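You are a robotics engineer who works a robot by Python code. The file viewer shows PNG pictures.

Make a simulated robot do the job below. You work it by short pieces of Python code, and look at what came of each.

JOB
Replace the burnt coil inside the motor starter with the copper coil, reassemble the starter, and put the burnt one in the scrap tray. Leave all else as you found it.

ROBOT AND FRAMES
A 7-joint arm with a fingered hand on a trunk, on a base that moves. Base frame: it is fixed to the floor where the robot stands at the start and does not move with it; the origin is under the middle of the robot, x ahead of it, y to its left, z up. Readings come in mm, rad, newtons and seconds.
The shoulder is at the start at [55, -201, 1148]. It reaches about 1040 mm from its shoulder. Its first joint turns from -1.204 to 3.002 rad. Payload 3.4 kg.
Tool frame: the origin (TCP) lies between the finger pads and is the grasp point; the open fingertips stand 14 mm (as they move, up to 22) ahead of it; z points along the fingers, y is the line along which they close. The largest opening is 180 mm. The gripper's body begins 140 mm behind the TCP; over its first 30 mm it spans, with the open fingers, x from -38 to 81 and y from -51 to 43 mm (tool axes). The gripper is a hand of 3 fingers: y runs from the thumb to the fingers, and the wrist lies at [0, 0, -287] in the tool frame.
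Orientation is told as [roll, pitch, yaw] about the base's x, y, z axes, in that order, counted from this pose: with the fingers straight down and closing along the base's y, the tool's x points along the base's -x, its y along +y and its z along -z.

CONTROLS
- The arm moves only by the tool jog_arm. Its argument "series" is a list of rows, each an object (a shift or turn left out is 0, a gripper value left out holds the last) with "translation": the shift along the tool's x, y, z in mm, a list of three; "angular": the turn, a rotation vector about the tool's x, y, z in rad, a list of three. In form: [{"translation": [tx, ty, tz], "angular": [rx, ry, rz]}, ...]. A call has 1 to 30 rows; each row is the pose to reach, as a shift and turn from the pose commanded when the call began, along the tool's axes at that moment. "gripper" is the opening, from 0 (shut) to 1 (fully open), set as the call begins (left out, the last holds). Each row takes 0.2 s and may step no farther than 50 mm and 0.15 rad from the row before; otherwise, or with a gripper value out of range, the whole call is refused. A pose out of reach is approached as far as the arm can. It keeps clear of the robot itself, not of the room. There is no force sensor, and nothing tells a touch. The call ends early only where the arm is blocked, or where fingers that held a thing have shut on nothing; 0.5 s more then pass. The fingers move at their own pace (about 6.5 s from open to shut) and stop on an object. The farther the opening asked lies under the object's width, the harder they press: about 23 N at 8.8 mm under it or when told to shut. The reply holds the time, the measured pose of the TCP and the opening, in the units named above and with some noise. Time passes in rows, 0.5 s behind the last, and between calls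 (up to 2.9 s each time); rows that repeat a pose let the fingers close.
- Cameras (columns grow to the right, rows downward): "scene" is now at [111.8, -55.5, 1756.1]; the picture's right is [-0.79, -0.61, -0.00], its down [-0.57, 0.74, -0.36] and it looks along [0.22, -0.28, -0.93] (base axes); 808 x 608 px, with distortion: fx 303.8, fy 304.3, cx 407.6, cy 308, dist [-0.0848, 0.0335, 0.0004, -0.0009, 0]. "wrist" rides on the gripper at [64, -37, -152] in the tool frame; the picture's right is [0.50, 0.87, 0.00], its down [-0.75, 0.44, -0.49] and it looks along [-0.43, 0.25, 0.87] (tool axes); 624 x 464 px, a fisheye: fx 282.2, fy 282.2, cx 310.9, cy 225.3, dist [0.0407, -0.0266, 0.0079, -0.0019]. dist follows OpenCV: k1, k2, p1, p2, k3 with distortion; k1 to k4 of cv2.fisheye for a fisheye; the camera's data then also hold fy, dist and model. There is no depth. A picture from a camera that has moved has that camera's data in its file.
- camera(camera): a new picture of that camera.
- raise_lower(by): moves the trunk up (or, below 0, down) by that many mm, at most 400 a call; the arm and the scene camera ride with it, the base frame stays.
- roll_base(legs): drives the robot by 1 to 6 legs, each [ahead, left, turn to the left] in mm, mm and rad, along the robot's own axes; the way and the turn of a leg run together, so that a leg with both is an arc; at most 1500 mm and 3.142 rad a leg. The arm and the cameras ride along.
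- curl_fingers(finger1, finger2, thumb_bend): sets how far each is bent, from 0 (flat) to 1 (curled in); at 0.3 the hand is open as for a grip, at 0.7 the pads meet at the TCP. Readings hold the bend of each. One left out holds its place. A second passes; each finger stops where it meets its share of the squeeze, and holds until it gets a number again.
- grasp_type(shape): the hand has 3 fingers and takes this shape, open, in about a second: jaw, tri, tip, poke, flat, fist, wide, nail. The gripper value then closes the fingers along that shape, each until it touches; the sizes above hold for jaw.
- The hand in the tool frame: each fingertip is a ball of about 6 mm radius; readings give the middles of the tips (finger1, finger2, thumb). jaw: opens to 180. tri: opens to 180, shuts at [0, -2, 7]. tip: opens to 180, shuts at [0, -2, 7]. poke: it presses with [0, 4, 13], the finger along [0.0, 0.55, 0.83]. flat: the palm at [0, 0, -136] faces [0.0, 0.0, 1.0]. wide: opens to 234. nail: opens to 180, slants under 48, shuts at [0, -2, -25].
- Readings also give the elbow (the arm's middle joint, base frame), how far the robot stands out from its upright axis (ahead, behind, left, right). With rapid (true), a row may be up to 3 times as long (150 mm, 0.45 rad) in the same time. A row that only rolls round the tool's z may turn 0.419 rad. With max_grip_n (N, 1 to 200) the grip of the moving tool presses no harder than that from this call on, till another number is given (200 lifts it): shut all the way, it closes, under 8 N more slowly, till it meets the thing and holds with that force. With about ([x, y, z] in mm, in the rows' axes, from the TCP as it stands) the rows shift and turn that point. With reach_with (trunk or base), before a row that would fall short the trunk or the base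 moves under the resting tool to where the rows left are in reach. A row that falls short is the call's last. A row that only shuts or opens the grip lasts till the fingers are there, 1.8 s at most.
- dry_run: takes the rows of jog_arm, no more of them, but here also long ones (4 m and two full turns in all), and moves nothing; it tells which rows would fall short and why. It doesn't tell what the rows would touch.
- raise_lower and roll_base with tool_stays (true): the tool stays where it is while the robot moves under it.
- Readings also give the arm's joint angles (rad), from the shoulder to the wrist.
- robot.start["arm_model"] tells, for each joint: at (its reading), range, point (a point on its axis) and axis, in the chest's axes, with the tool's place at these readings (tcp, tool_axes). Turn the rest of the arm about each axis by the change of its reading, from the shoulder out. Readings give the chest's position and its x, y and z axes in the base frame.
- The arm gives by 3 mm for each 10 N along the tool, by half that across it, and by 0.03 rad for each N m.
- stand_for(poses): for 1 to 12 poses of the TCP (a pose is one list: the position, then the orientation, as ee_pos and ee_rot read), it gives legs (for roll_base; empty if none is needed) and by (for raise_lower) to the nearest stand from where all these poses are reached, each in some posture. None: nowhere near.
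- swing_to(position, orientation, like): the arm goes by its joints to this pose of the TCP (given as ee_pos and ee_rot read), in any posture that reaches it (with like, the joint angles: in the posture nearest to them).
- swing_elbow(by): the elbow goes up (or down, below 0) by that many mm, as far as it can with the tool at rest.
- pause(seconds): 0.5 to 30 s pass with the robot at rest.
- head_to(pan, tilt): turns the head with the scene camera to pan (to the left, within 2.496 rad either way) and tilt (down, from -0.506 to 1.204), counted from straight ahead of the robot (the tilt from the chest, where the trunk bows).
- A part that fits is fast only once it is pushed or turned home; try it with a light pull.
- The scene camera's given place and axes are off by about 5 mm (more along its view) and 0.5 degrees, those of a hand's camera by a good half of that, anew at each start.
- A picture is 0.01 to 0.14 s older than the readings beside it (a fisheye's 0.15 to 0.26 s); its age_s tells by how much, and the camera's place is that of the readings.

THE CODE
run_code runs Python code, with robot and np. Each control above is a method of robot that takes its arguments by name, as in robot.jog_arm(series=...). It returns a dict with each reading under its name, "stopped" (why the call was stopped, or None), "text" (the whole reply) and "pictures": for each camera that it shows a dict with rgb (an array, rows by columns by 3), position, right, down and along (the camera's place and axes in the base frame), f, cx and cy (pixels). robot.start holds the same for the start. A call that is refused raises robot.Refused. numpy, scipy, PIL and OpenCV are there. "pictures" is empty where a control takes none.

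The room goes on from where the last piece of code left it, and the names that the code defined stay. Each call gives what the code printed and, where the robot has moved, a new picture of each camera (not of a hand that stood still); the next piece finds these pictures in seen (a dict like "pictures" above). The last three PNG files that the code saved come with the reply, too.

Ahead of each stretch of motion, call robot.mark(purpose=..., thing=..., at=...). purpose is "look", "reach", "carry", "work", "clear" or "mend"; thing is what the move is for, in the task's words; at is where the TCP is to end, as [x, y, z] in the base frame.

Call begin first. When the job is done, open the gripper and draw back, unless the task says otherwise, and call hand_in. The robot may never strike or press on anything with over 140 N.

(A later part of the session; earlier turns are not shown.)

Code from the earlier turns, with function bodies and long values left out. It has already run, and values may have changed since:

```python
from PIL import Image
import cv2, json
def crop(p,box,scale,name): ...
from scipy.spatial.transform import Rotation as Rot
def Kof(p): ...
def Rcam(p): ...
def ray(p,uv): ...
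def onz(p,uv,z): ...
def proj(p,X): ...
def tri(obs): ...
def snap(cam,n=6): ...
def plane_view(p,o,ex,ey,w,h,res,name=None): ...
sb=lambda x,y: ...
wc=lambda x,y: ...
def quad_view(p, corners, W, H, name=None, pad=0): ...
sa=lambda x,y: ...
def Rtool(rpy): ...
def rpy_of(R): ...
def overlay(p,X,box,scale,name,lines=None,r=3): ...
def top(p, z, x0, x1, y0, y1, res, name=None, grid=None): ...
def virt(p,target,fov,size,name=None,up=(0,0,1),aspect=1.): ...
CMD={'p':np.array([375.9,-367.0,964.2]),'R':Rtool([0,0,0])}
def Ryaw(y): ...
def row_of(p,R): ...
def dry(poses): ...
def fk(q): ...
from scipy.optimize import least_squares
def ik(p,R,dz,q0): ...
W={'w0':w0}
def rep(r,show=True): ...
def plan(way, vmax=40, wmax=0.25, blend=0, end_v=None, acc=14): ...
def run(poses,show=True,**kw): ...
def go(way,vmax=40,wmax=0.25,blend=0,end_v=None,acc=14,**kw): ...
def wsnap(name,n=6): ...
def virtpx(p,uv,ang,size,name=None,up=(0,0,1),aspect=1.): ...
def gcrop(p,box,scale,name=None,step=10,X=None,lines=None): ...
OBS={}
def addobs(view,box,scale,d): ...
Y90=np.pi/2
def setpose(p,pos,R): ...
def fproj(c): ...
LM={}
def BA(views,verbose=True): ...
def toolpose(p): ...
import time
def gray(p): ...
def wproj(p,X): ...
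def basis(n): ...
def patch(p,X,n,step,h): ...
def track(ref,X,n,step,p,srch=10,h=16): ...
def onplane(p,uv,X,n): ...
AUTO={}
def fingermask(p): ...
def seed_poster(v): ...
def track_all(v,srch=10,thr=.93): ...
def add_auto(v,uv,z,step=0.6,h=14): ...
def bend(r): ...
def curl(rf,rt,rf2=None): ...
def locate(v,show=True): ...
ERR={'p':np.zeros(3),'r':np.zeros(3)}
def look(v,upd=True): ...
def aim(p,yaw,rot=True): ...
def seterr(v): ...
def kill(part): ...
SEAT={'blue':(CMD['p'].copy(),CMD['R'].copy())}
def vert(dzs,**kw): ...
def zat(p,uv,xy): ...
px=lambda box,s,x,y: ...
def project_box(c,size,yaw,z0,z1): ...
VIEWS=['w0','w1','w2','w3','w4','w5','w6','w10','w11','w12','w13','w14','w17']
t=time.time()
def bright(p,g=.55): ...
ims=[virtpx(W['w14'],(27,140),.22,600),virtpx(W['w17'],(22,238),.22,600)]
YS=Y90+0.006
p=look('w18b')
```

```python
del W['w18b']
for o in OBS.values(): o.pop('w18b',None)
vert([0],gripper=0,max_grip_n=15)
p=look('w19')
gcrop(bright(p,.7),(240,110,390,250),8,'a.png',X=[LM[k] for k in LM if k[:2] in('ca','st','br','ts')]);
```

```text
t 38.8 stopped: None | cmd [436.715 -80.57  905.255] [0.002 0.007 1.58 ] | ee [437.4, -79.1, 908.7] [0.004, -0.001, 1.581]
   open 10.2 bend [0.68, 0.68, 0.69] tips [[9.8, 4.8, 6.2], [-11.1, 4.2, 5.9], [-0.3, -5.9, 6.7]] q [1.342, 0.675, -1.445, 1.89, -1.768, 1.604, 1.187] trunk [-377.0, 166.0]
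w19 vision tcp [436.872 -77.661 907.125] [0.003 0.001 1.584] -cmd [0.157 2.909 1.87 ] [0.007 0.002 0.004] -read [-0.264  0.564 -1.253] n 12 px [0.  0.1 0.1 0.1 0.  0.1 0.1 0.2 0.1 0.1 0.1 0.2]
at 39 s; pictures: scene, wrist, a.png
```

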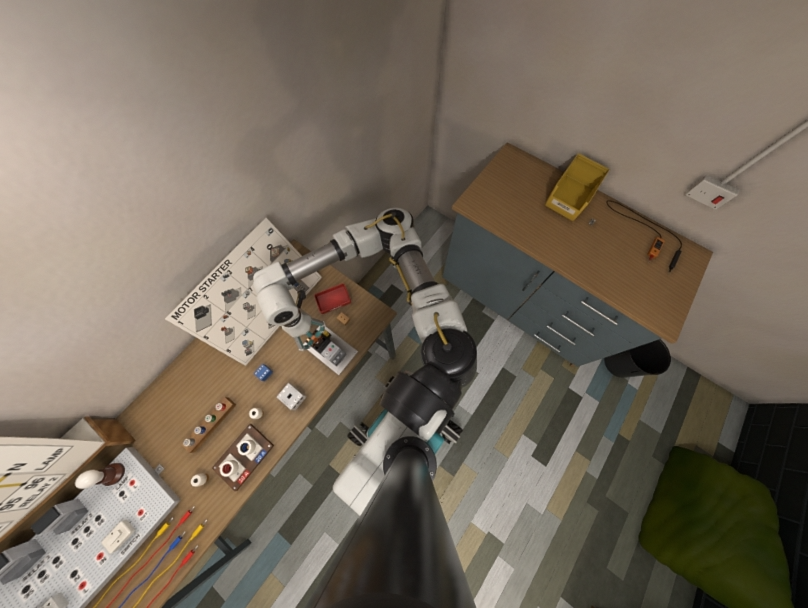

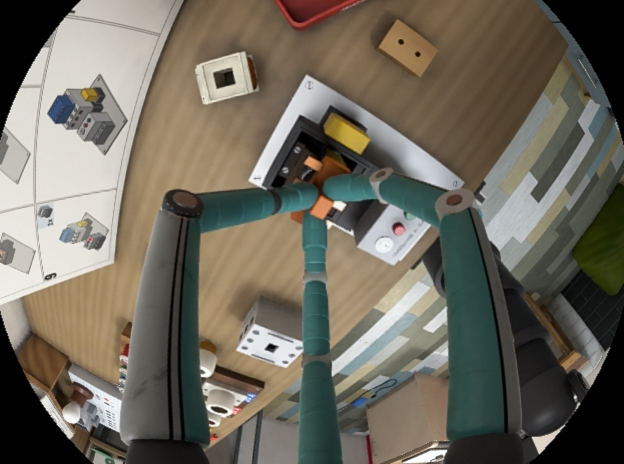

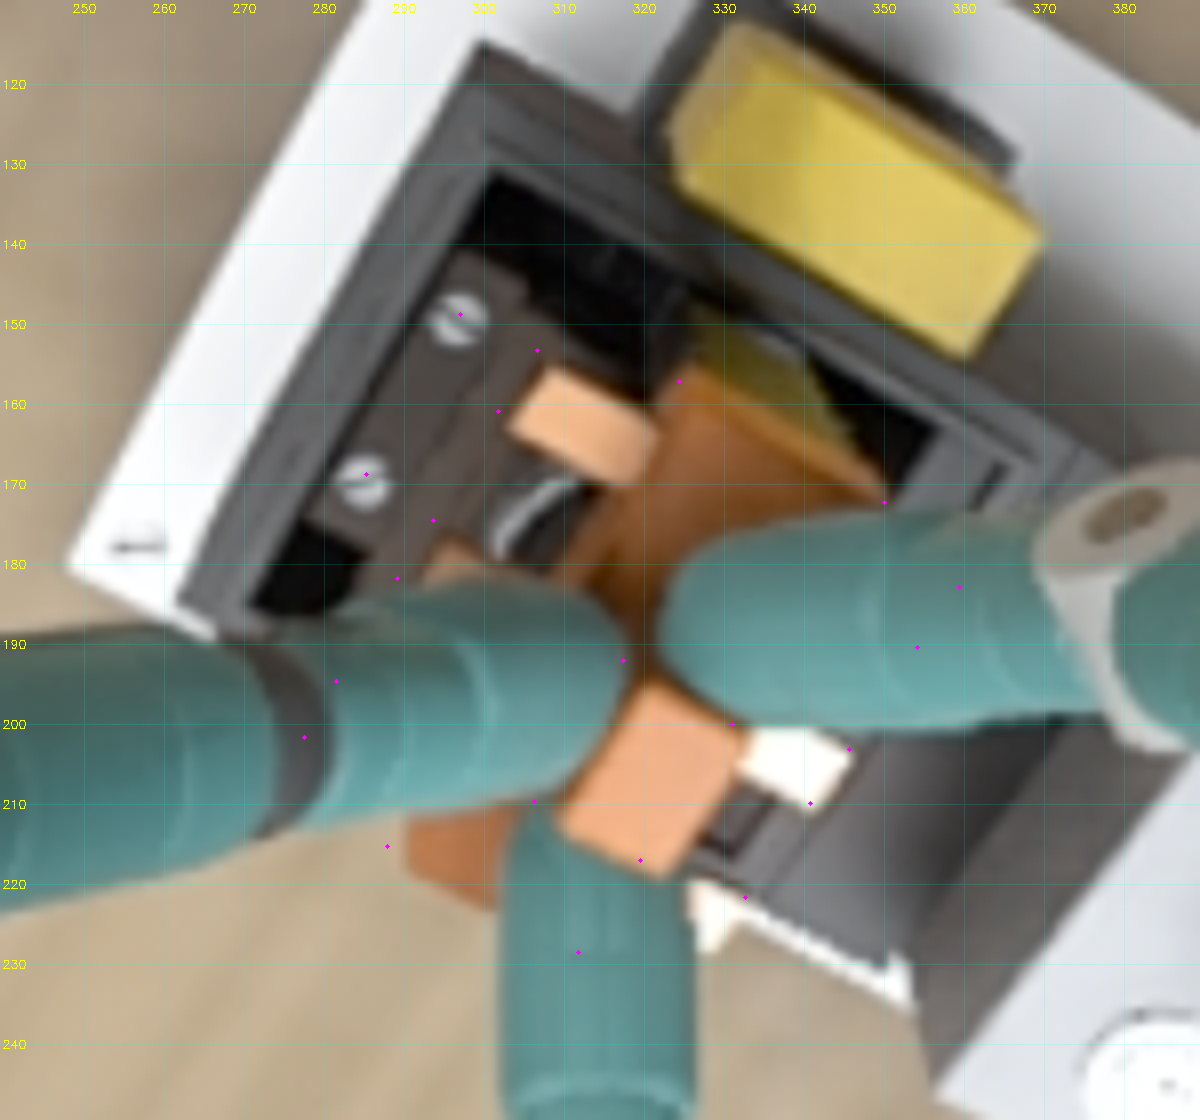

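```python
SEAT['carrier']=(CMD['p'].copy(),CMD['R'].copy())
robot.mark(purpose='work',thing='contact carrier of the motor starter',at=[436.5,-77.7,943])
p0=CMD['p'].copy()
run([(p0+[min(d/4,1),0,d],CMD['R']) for d in(2,5,9,14,20,28,35,35)])
p=look('w20')
gcrop(bright(p,.7),(240,100,390,240),8,'a.png');
s=snap('scene',4); virt(s,[436,-78,900],160,800,'b.png');
```

```text
t 40.8 stopped: None | cmd [437.715 -80.57  940.255] [0.002 0.007 1.58 ] | ee [438.5, -77.8, 943.3] [0.004, -0.001, 1.581]
   open 9.5 bend [0.68, 0.68, 0.69] tips [[10.5, 6.1, 7.2], [-10.4, 5.9, 6.7], [-0.4, -5.3, 4.9]] q [1.401, 0.677, -1.428, 1.901, -1.709, 1.642, 1.197] trunk [-377.0, 166.0]
w20 vision tcp [437.914 -78.085 941.977] [0.002 0.001 1.584] -cmd [0.199 2.485 1.722] [0.007 0.001 0.004] -read [ 0.068 -0.443 -1.304] n 15 px [0.  0.1 0.1 0.  0.1 0.  0.1 0.  0.1 0.1 0.  0.1 0.1 0.1 0.1]
at 41 s; pictures: scene, wrist, a.png, b.png
```

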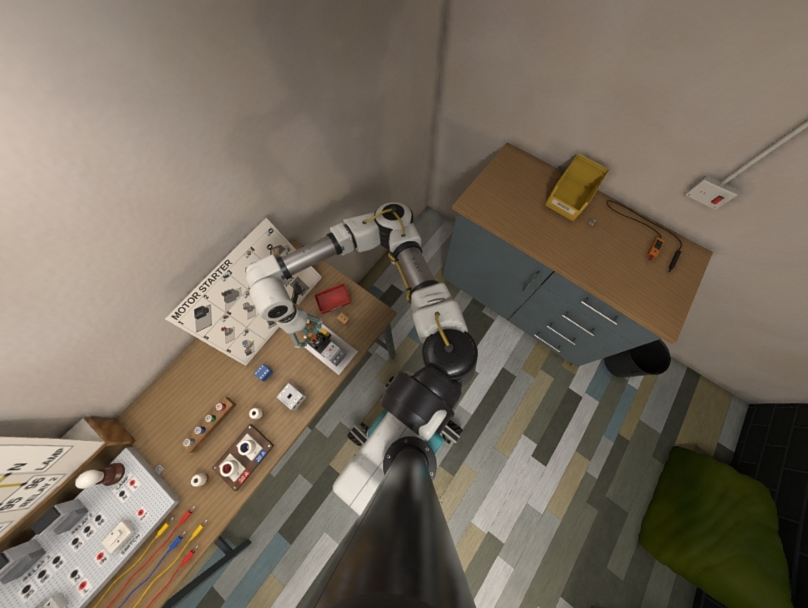

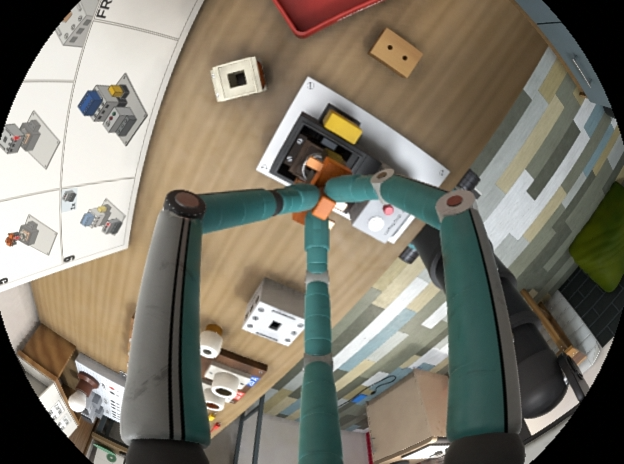

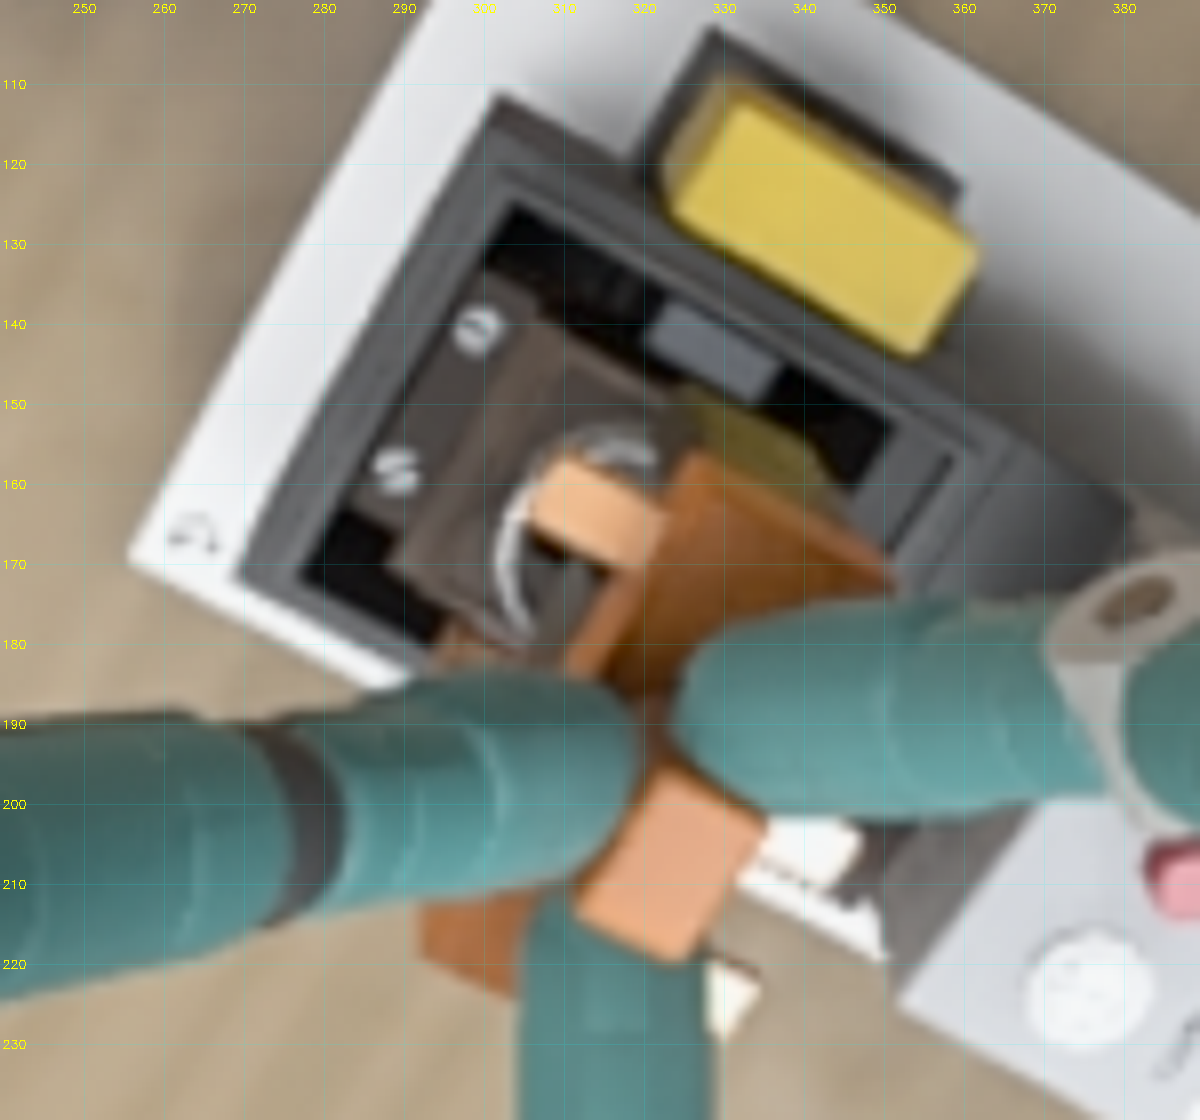

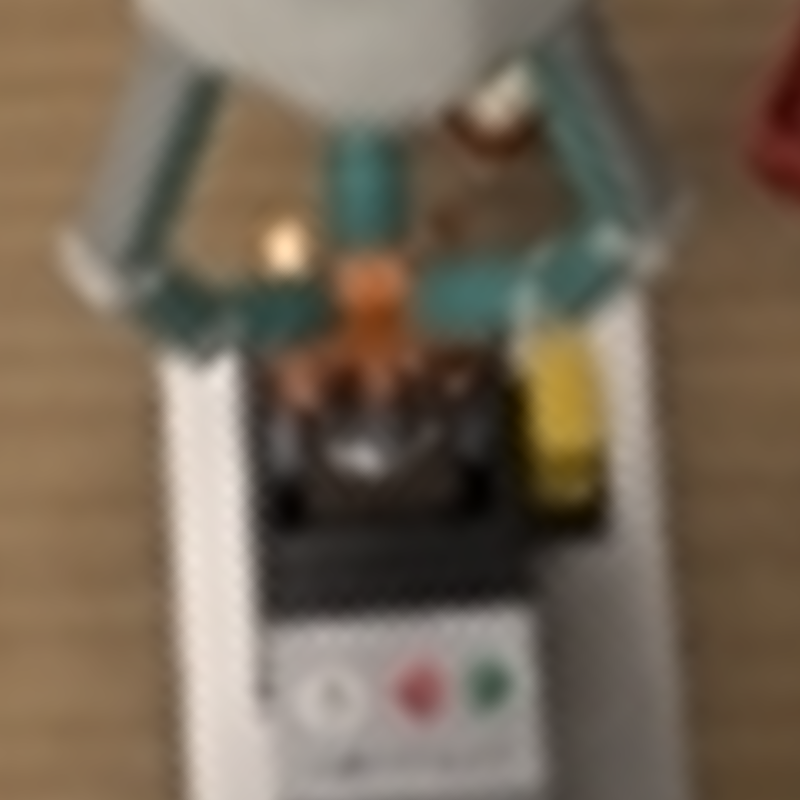

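```python
def ony(p,uv,y): return onplane(p,uv,np.array([0,y,0.]),np.array([0,1.,0]))
for y in(-100,-100.5,-101):
    print(y,ony(W['w17'],OBS['carbBR']['w17'],y),ony(W['w17'],OBS['carbFR']['w17'],y),ony(W['w18'],px((240,110),8,688,283),y),ony(W['w18'],px((240,110),8,805,350),y))
CC=np.array([436.25,-77.9,0]); RS=Rot.from_euler('z',0.007).as_matrix()
CAR=dict(stBR=(4.5,-6.5,907),stFR=(-4.5,-6.5,907),stFL=(-4.5,6.5,907),stBL=(4.5,6.5,907),carBR=(9,-23,892.5),carFR=(-9,-23,892.5),carFL=(-9,23,892.5),carBL=(9,23,892.5))
for n,y in(('R',-16),('M',0),('L',16)):
    for e,x in(('B',19.3),('F',-19.3)):
        CAR['br'+n+e+'1']=(x,y-3,889);CAR['br'+n+e+'2']=(x,y+3,889)
def fitpart(model,v,obs,origin,guess,tiltsd=0.1,zsd=3,show=True):
    p=W[v]; M=np.array([model[k] for k in obs],float)-origin; uv=np.array(list(obs.values()))
    def f(x): return np.r_[((wproj(p,M@Rot.from_rotvec(x[3:]).as_matrix().T+x[:3])-uv)/0.35).ravel(),x[3:5]/tiltsd,(x[2]-guess[2])/zsd]
    s=least_squares(f,np.r_[guess,0,0,0] if len(guess)==3 else guess,loss='soft_l1',f_scale=2)
    sd=np.sqrt(np.diag(np.linalg.inv(s.jac.T@s.jac)))
    if show: print(v,'pos',s.x[:3],'rot',s.x[3:],'sd',sd,'res',np.round(np.linalg.norm(s.fun[:-3].reshape(-1,2),axis=1)*.35,1))
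    return s.x
def pts(box,s,**d): return {k:px(box,s,*xy) for k,xy in d.items()}
o20=pts((240,100),8,stBR=(661,768),stFR=(771,826),stFL=(683,966),stBL=(574,908),carFR=(899,580),carBL=(415,947),brRB1=(567,457),brRB2=(527,514),brMF1=(865,838),brMF2=(825,891),brLF1=(762,987),brLF2=(724,1043))
OC=np.array([0,0,900.])
fitpart(CAR,'w17',{k:OBS[k]['w17'] for k in CAR if k in OBS},OC,[436,-78,900])
x=fitpart(CAR,'w20',o20,OC,[436,-78,935])
ims=[gcrop(bright(W[v],.5),b,12,step=10) for v,b in(('w17',(295,122,350,167)),('w18',(303,132,358,177)),('w19',(303,132,358,177)),('w20',(303,132,358,177)))]
Image.fromarray(np.vstack([np.hstack(ims[:2]),np.hstack(ims[2:])])).save('a.png')
```

```text
-100 [ 441.54  -100.     845.451] [ 427.621 -100.     845.986] [ 441.535 -100.     851.965] [ 428.586 -100.     851.351]
-100.5 [ 441.906 -100.5    848.765] [ 428.18  -100.5    849.293] [ 442.001 -100.5    854.894] [ 429.235 -100.5    854.289]
-101 [ 442.272 -101.     852.08 ] [ 428.739 -101.     852.6  ] [ 442.468 -101.     857.823] [ 429.884 -101.     857.226]
w17 pos [436.334 -78.003 900.648] rot [-0.015  0.001  0.005] sd [0.117 0.178 0.567 0.008 0.007 0.003] res [0.3 0.4 0.6 0.3 0.7 0.4 0.2 0.8 0.4 0.2 0.3 0.2 0.2 0.3 0.3 0.1 0.1 0.3 0.5]
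w20 pos [434.014 -77.779 934.41 ] rot [ 0.002 -0.067 -0.002] sd [0.216 0.29  0.777 0.009 0.007 0.004] res [0.7 0.3 1.2 0.1 2.7 1.  0.6 0.6 0.1 0.4 0.3 0.8]
at 41 s; pictures: a.png
```

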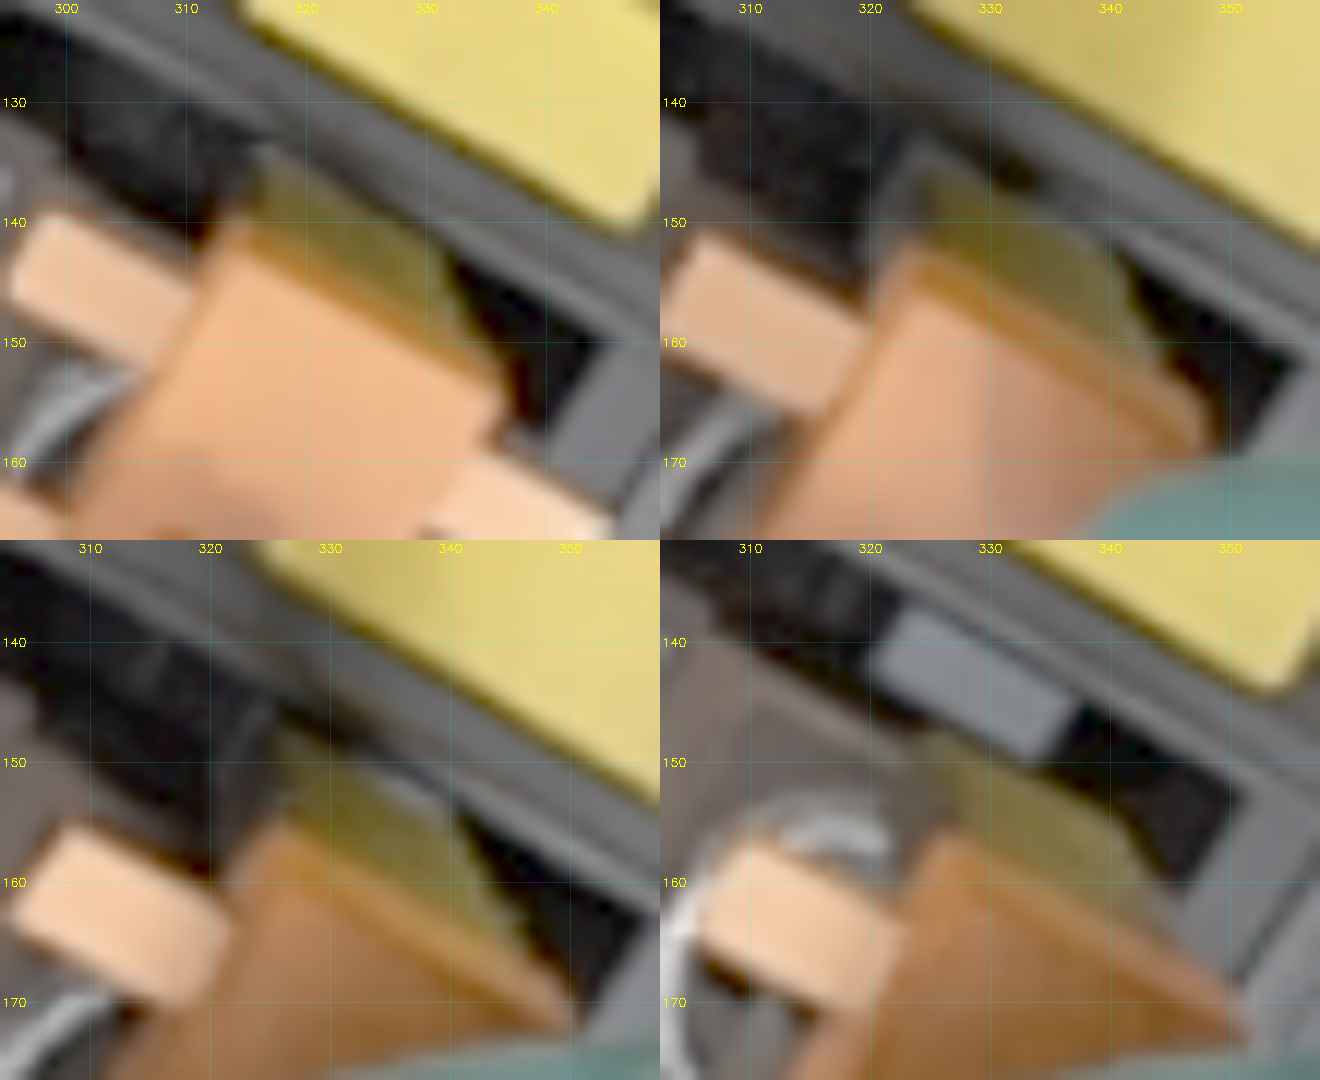

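```python
# face-on views of the plane y=-100.5 (x to the left, z up)
ims=[]
for v in('w17','w18'):
    im=plane_view(bright(W[v],.5),[450,-100.5,900],[-1,0,0],[0,0,-.35],30,200,5).copy()
    im=cv2.resize(im,(600,1000),interpolation=cv2.INTER_CUBIC)
    for z in range(835,900,5):
        y=int((900-z)/.35*5); cv2.line(im,(0,y),(25,y),(0,255,255),1); cv2.putText(im,str(z),(27,y+4),0,.45,(255,255,0),1)
    for xx in range(422,450,2):
        u=int((450-xx)*20); cv2.line(im,(u,985),(u,1000),(0,255,255),1); cv2.putText(im,str(xx),(u-12,980),0,.4,(255,255,0),1)
    ims.append(im)
Image.fromarray(np.hstack(ims)).save('a.png')
Image.fromarray(np.hstack([top(bright(W[v],.5),848,405,470,-112,-47,10,grid=10) for v in('w18','w20')])).save('b.png')
```

```text
at 41 s; pictures: a.png, b.png
```

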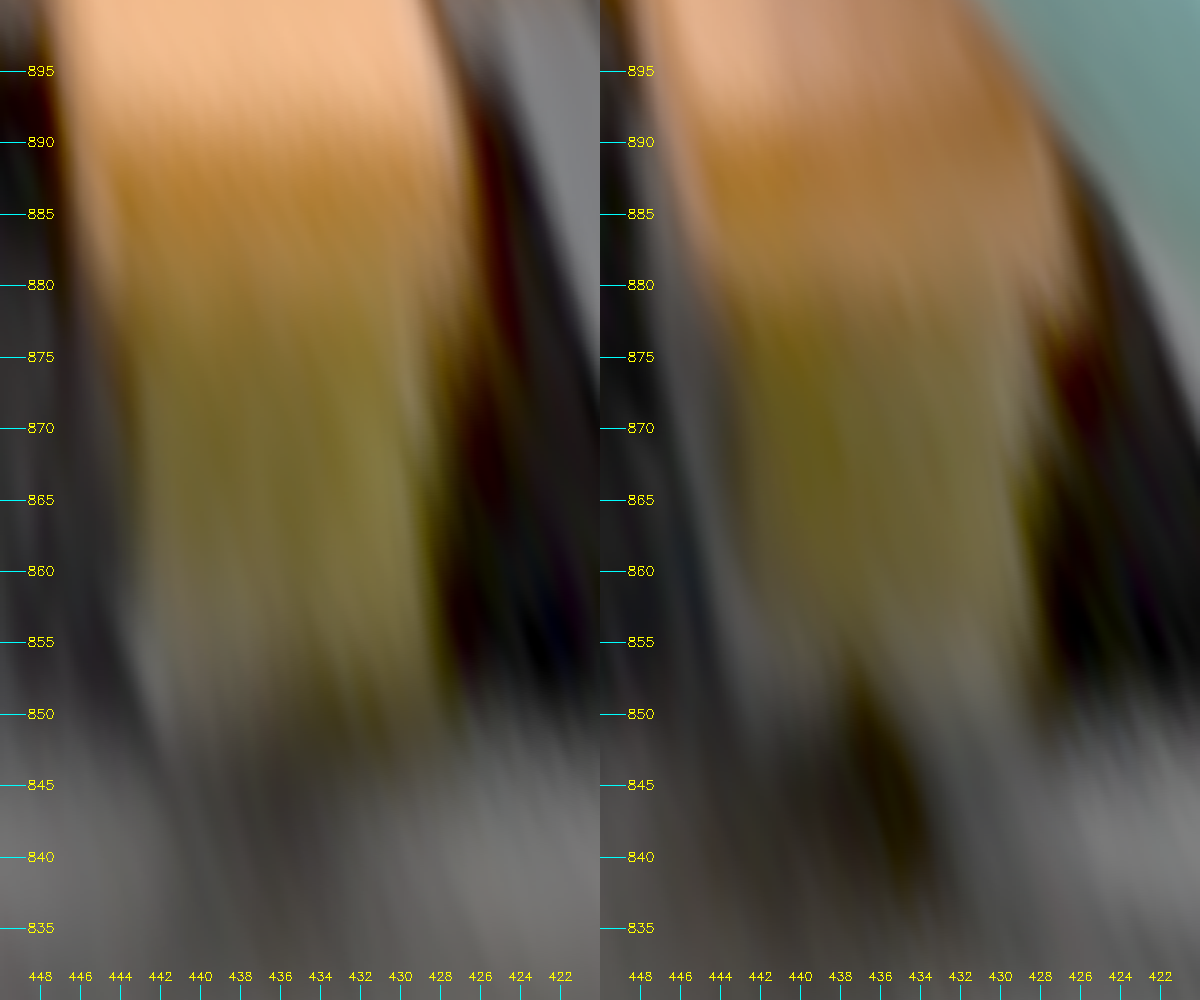

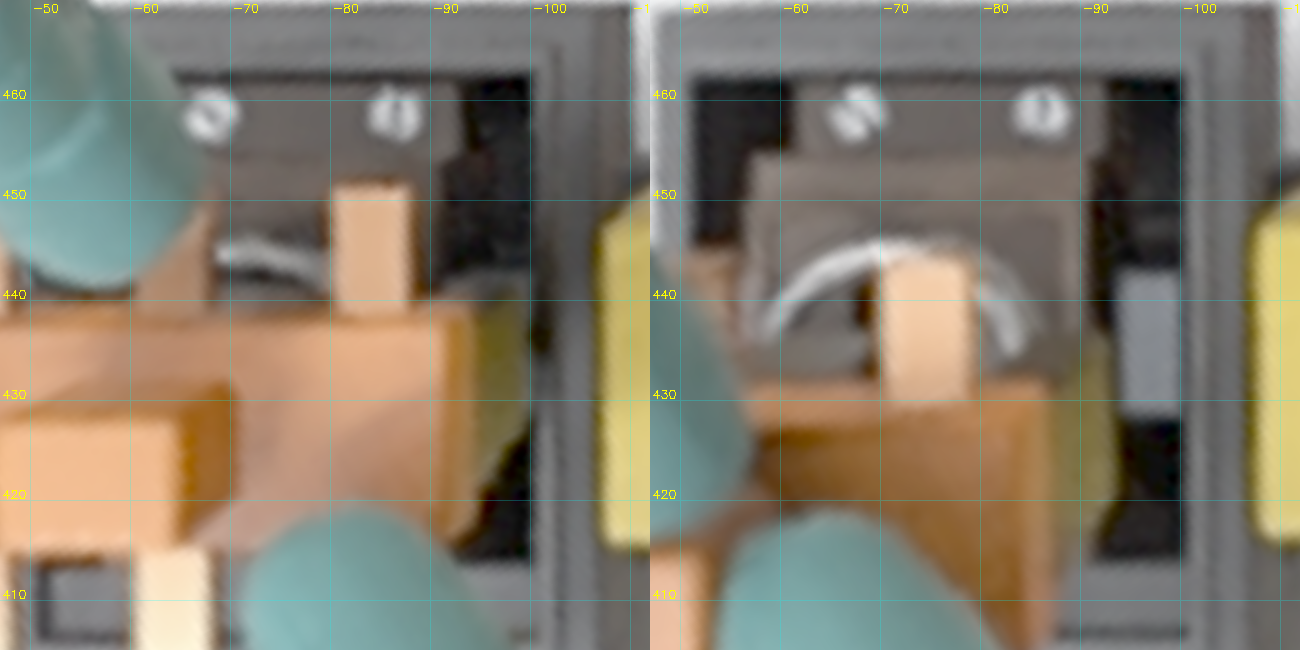

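```python
Rc=Rot.from_rotvec(x[3:]).as_matrix()
for uv in((341.3,155),(325.4,147.3)):
    X=onplane(W['w20'],uv,x[:3]+Rc@[0,-22.6,0],Rc[:,1]); print(Rc.T@(X-x[:3])+OC)
t,Rt=toolpose(W['w20'])
def hand_for(part_now,view,pos,rv):
    t,Rt=toolpose(W[view]); D=Rot.from_rotvec(rv).as_matrix()@Rot.from_rotvec(part_now[3:]).as_matrix().T
    return np.array(pos,float)+D@(t-part_now[:3]),D@Rt
xc=x.copy(); xc[3]=0.004
tp,Rp=hand_for(xc,'w20',[515,25,866.5],[0,0,0.0]); print(tp,rpy_of(Rp))
ERR['p']=np.array([0.3,2.7,2.0]); ERR['r']=np.array([.007,-.001,0.002])
robot.mark(purpose='carry',thing='contact carrier of the motor starter',at=[float(a) for a in tp-[0,0,3]])
ps=plan([(CMD['p']+[0,5,14],CMD['R']),aim([tp[0]-5,tp[1]-5,935],Rp),aim(tp+[0,0,30],Rp),aim(tp,Rp)],vmax=28,blend=25,end_v=5,acc=9)
run(ps+ps[-1:])
p=look('w21')
Image.fromarray(np.hstack([gcrop(bright(W[v],.7),(270,125,370,240),7) for v in('w20','w21')])).save('a.png')
```

```text
[ -8.329 -22.6   850.694]
[  6.511 -22.6   856.283]
[519.395  24.734 873.792] [0.069 0.004 1.586]
t 43.9 stopped: None | cmd [519.095  22.034 871.792] [0.07  0.011 1.584] | ee [520.6, 24.0, 874.9] [0.065, 0.007, 1.583]
   open 7.2 bend [0.68, 0.68, 0.71] tips [[10.6, 7.2, 6.8], [-10.1, 7.0, 7.3], [-0.6, -5.1, 7.3]] q [1.344, 0.333, -1.48, 1.396, -1.756, 1.578, 1.042] trunk [-377.0, 166.0]
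w21 vision tcp [520.233  24.667 873.929] [0.065 0.007 1.586] -cmd [1.139 2.633 2.137] [ 0.004 -0.005  0.002] -read [ 0.526  0.458 -0.669] n 4 px [0.5 0.2 0.3 0.2]
at 44 s; pictures: scene, wrist, a.png
```

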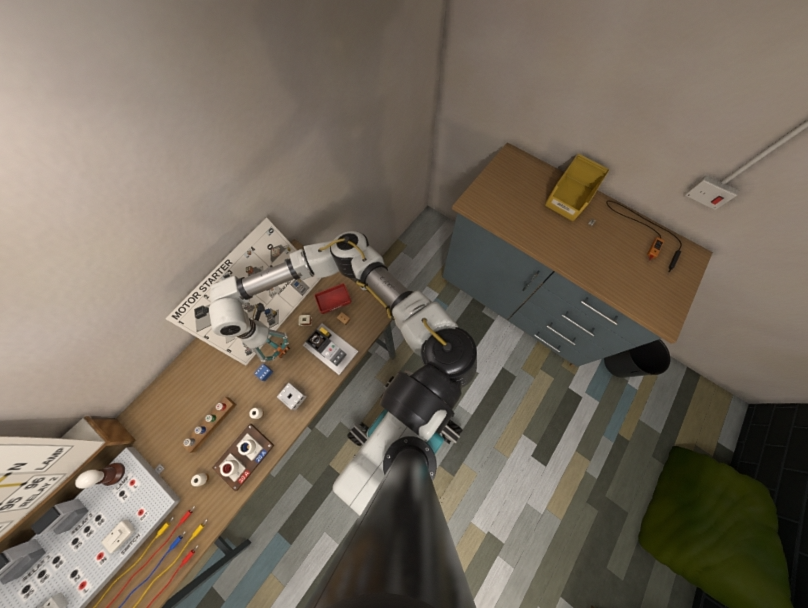

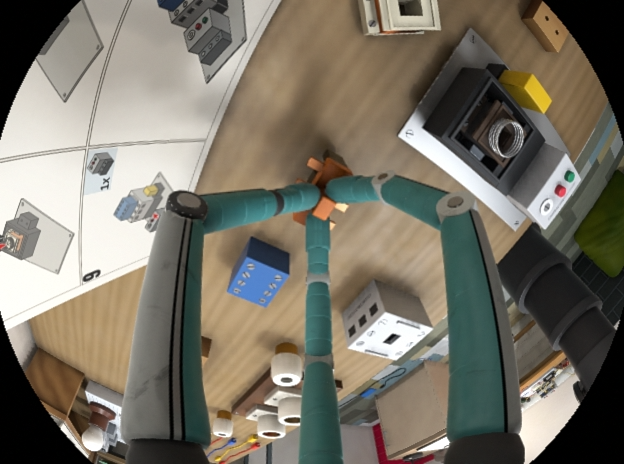

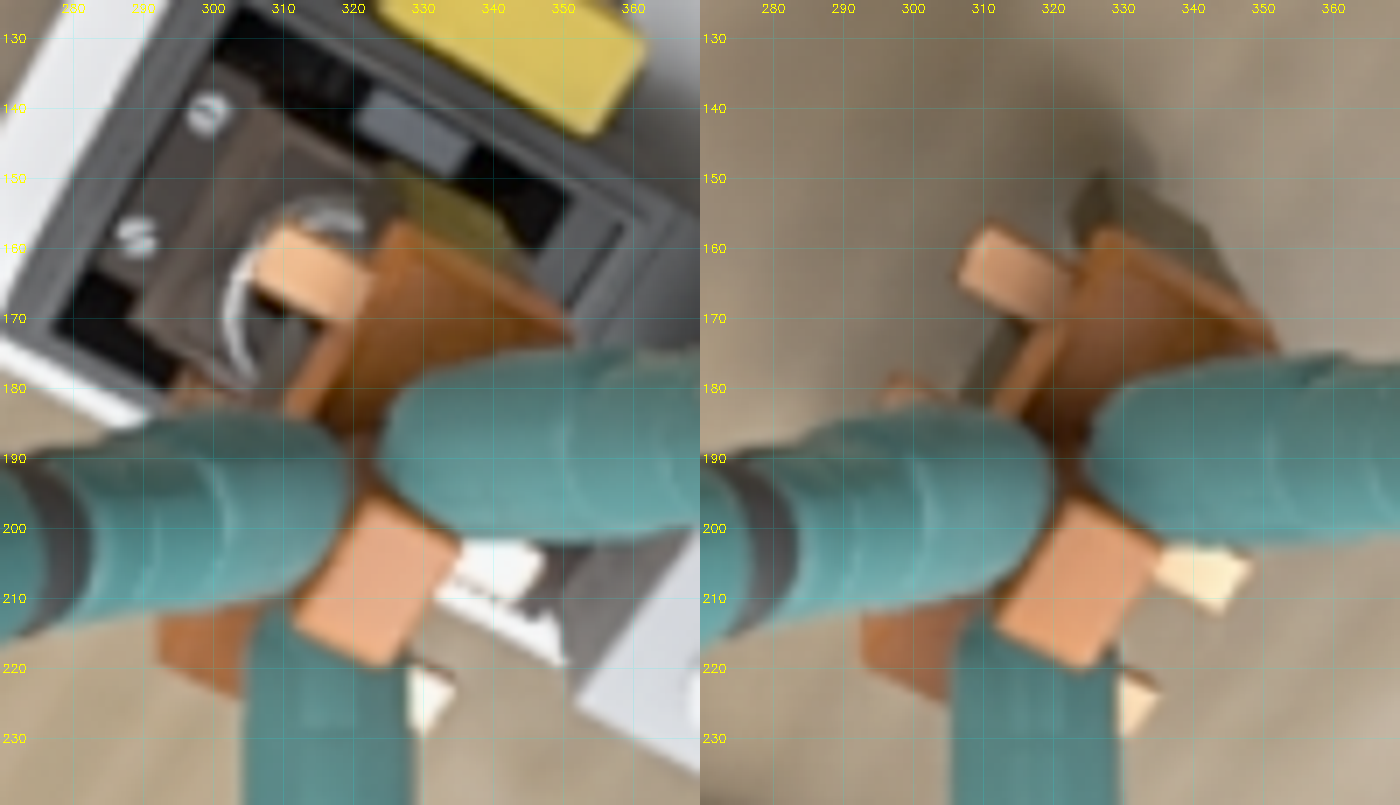

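```python
b=(270-100,125)
o21=pts(b,7,stBR=(1071,497),stFR=(1163,550),stFL=(1088,671),stBL=(993,622),carBL=(856,657),brRB1=(990,225),brRB2=(954,275),brMF1=(1253,564),brMF2=(1220,615),brLF1=(1162,693),brLF2=(1127,740),legBR=(1102,167),legFR=(1207,228))
for zb in(850,853,856,859):
    CAR['legBR']=(7,-22.6,zb);CAR['legFR']=(-7,-22.6,zb)
    x21=fitpart(CAR,'w21',o21,OC,[516,25,866.3],zsd=.7)
virt(bright(W['w21'],.6),[436,-78,850],120,1100,'a.png')
gcrop(bright(W['w21'],.6),(390,20,600,240),5,'b.png');
```

```text
w21 pos [515.302  25.327 865.798] rot [ 0.004  0.042 -0.005] sd [0.188 0.202 0.518 0.006 0.005 0.004] res [0.2 0.5 1.3 0.6 0.8 0.2 1.  0.7 0.4 0.4 0.4 1.3 0.7]
w21 pos [515.4    25.209 866.161] rot [-0.001  0.033 -0.004] sd [0.174 0.19  0.471 0.005 0.005 0.004] res [0.3 0.4 1.2 0.4 0.8 0.1 0.9 0.5 0.3 0.2 0.2 1.  0.4]
w21 pos [515.539  25.047 866.646] rot [-0.007  0.024 -0.003] sd [0.174 0.191 0.471 0.005 0.005 0.004] res [0.5 0.3 1.1 0.3 0.7 0.2 0.8 0.2 0.3 0.1 0.3 0.6 0.8]
w21 pos [515.714  24.845 867.208] rot [-0.013  0.015 -0.002] sd [0.187 0.207 0.518 0.006 0.005 0.004] res [0.7 0.3 0.9 0.1 0.7 0.4 0.6 0.  0.5 0.3 0.5 0.2 1.4]
at 44 s; pictures: a.png, b.png
```

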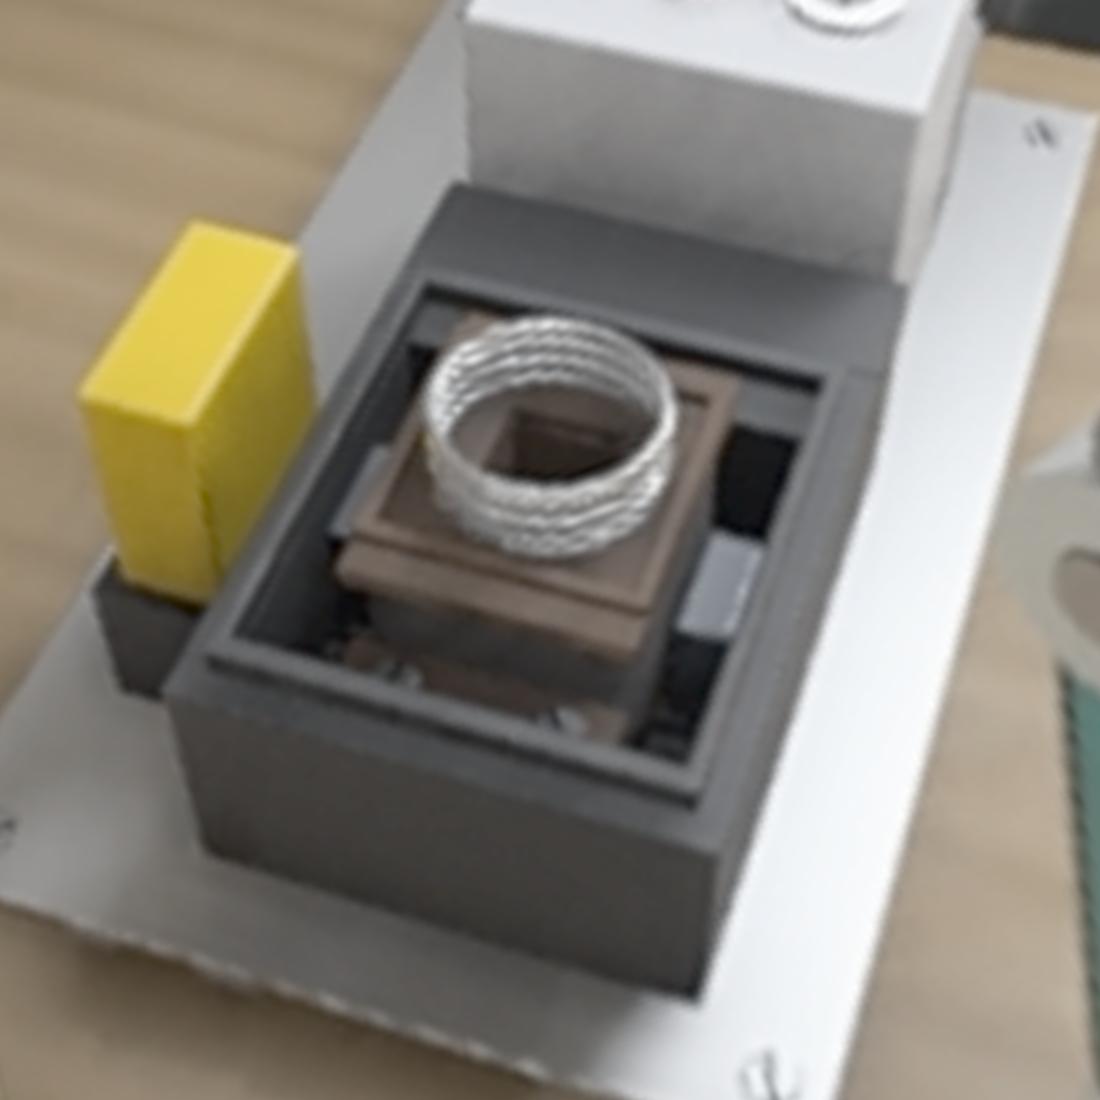

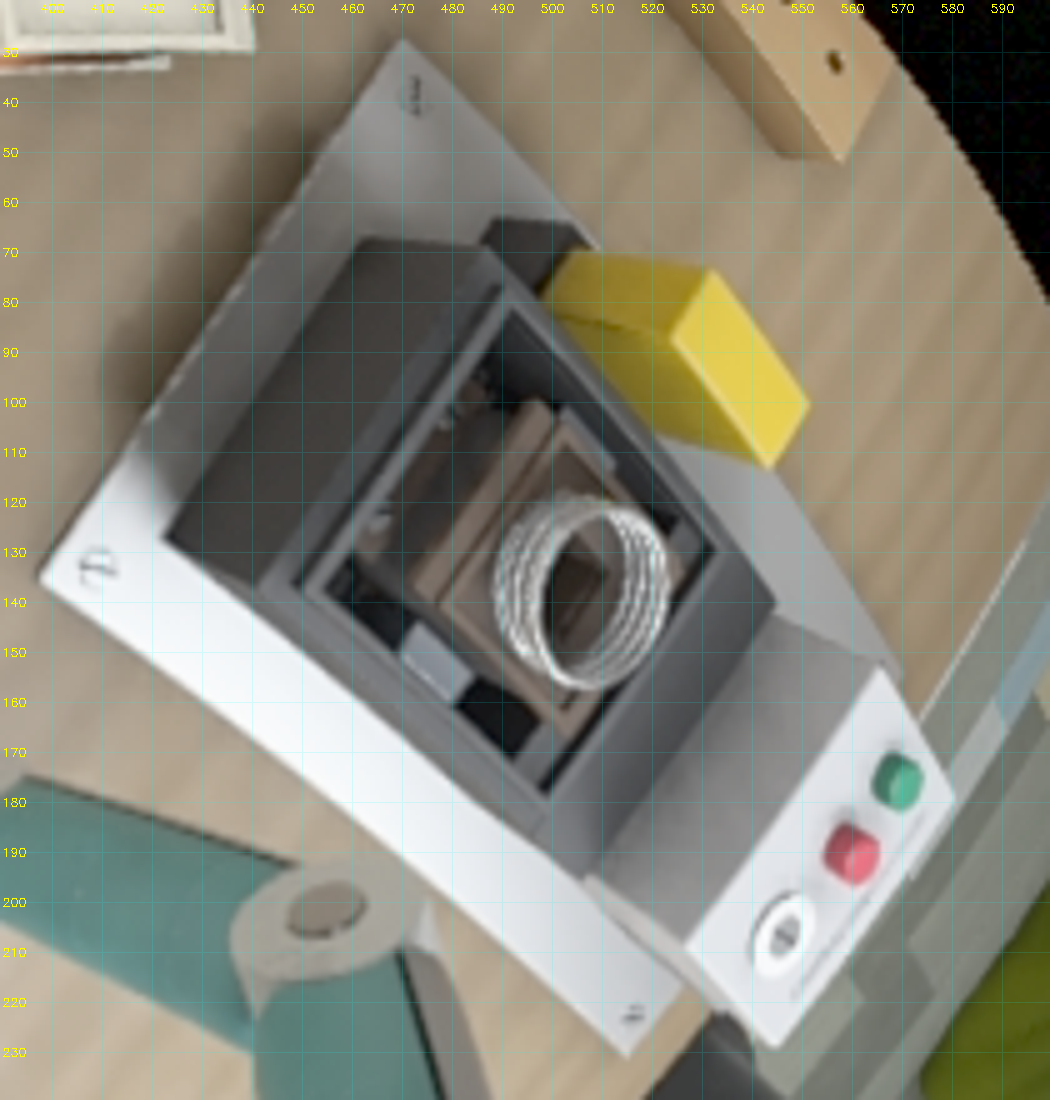

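```python
CAR['legBR']=(7,-22.6,856);CAR['legFR']=(-7,-22.6,856)
x21=np.array([515.5,25,866.5,-0.003,0.022,0])
tp,Rp=hand_for(x21,'w21',[515,25,862.5],[0,0,0])
a=aim(tp,Rp); m=((CMD['p']+a[0])/2+[0,0,.5],a[1])
run([m,a,a])
p=look('w22',False)
Image.fromarray(np.hstack([gcrop(bright(W[v],.7),(270,125,370,240),7) for v in('w21','w22')])).save('a.png')
```

```text
t 44.7 stopped: None | cmd [518.43   22.011 867.893] [0.048 0.008 1.584] | ee [518.7, 25.0, 871.3] [0.047, 0.002, 1.584]
   open 7.7 bend [0.68, 0.68, 0.71] tips [[10.6, 7.2, 6.8], [-9.7, 6.1, 6.1], [0.0, -4.5, 6.7]] q [1.339, 0.34, -1.484, 1.415, -1.773, 1.56, 1.054] trunk [-377.0, 166.0]
w22 vision tcp [520.003  24.814 870.957] [0.046 0.002 1.585] -cmd [1.572 2.803 3.064] [ 0.006 -0.002  0.001] -read [ 0.854 -0.637  0.255] n 5 px [0.4 0.4 0.2 0.1 0.2]
at 45 s; pictures: scene, wrist, a.png
```

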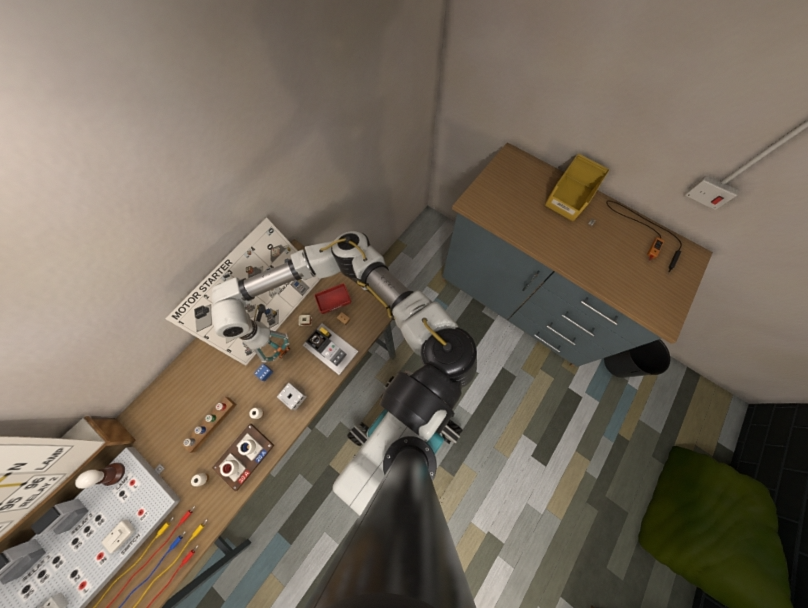

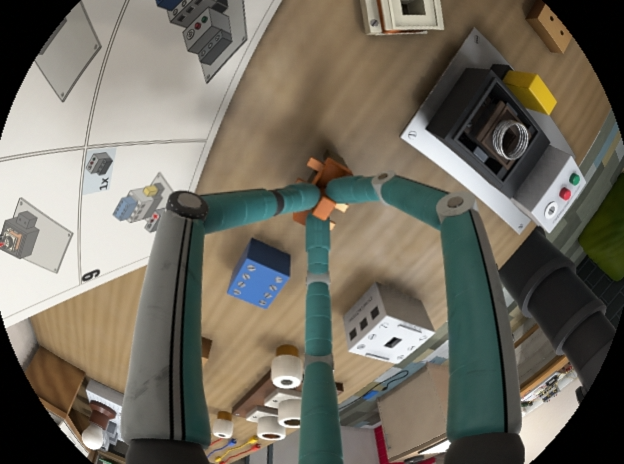

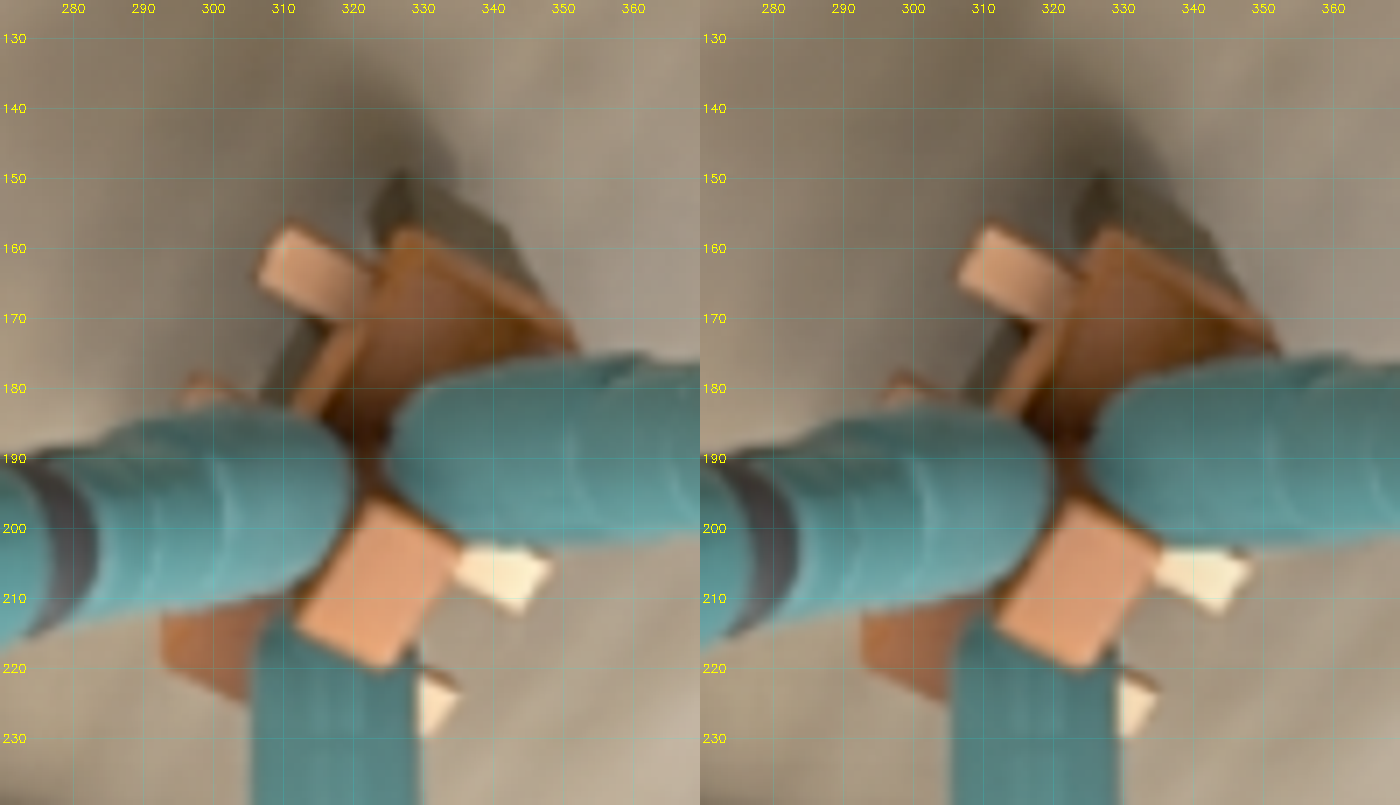

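```python
def shift(a,b,box):
    A=gray(W[a])[box[1]:box[3],box[0]:box[2]];B=gray(W[b])
    M=np.float32([[1,0,box[0]],[0,1,box[1]]])
    try: cc,M=cv2.findTransformECC(A,B,M,cv2.MOTION_TRANSLATION,(3,60,1e-5),None,1)
    except cv2.error: return None
    return np.round(M[:,2]-box[:2],2),round(cc,3)
vert([-2.5,-2.5])
p=look('w23',False)
for a,b in(('w21','w22'),('w22','w23')): print([shift(a,b,bx) for bx in((308,192,338,222),(302,152,324,172),(320,145,346,162))])
Image.fromarray(np.hstack([gcrop(bright(W[v],.7),(270,125,370,240),7) for v in('w22','w23')])).save('a.png')
```

```text
t 45.3 stopped: None | cmd [518.43   22.011 865.393] [0.048 0.008 1.584] | ee [519.7, 23.4, 868.9] [0.047, 0.002, 1.584]
   open 7.7 bend [0.68, 0.68, 0.71] tips [[10.6, 7.2, 6.8], [-9.7, 6.1, 6.1], [0.0, -4.5, 6.7]] q [1.337, 0.342, -1.485, 1.415, -1.775, 1.559, 1.054] trunk [-377.0, 166.0]
w23 vision tcp [519.642  25.064 868.418] [0.048 0.003 1.585] -cmd [1.212 3.053 3.025] [ 0.005 -0.     0.001] -read [ 0.216  0.925 -0.315] n 5 px [0.5 0.4 0.2 0.1 0.2]
[(array([-0.08,  0.01]), 0.997), (array([0.31, 0.16]), 0.976), (array([ 0.06, -0.26]), 0.982)]
[(array([-0.03, -0.01]), 0.999), (array([0.01, 0.02]), 0.997), (array([-0.04,  0.05]), 0.995)]
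at 45 s; pictures: scene, wrist, a.png
```

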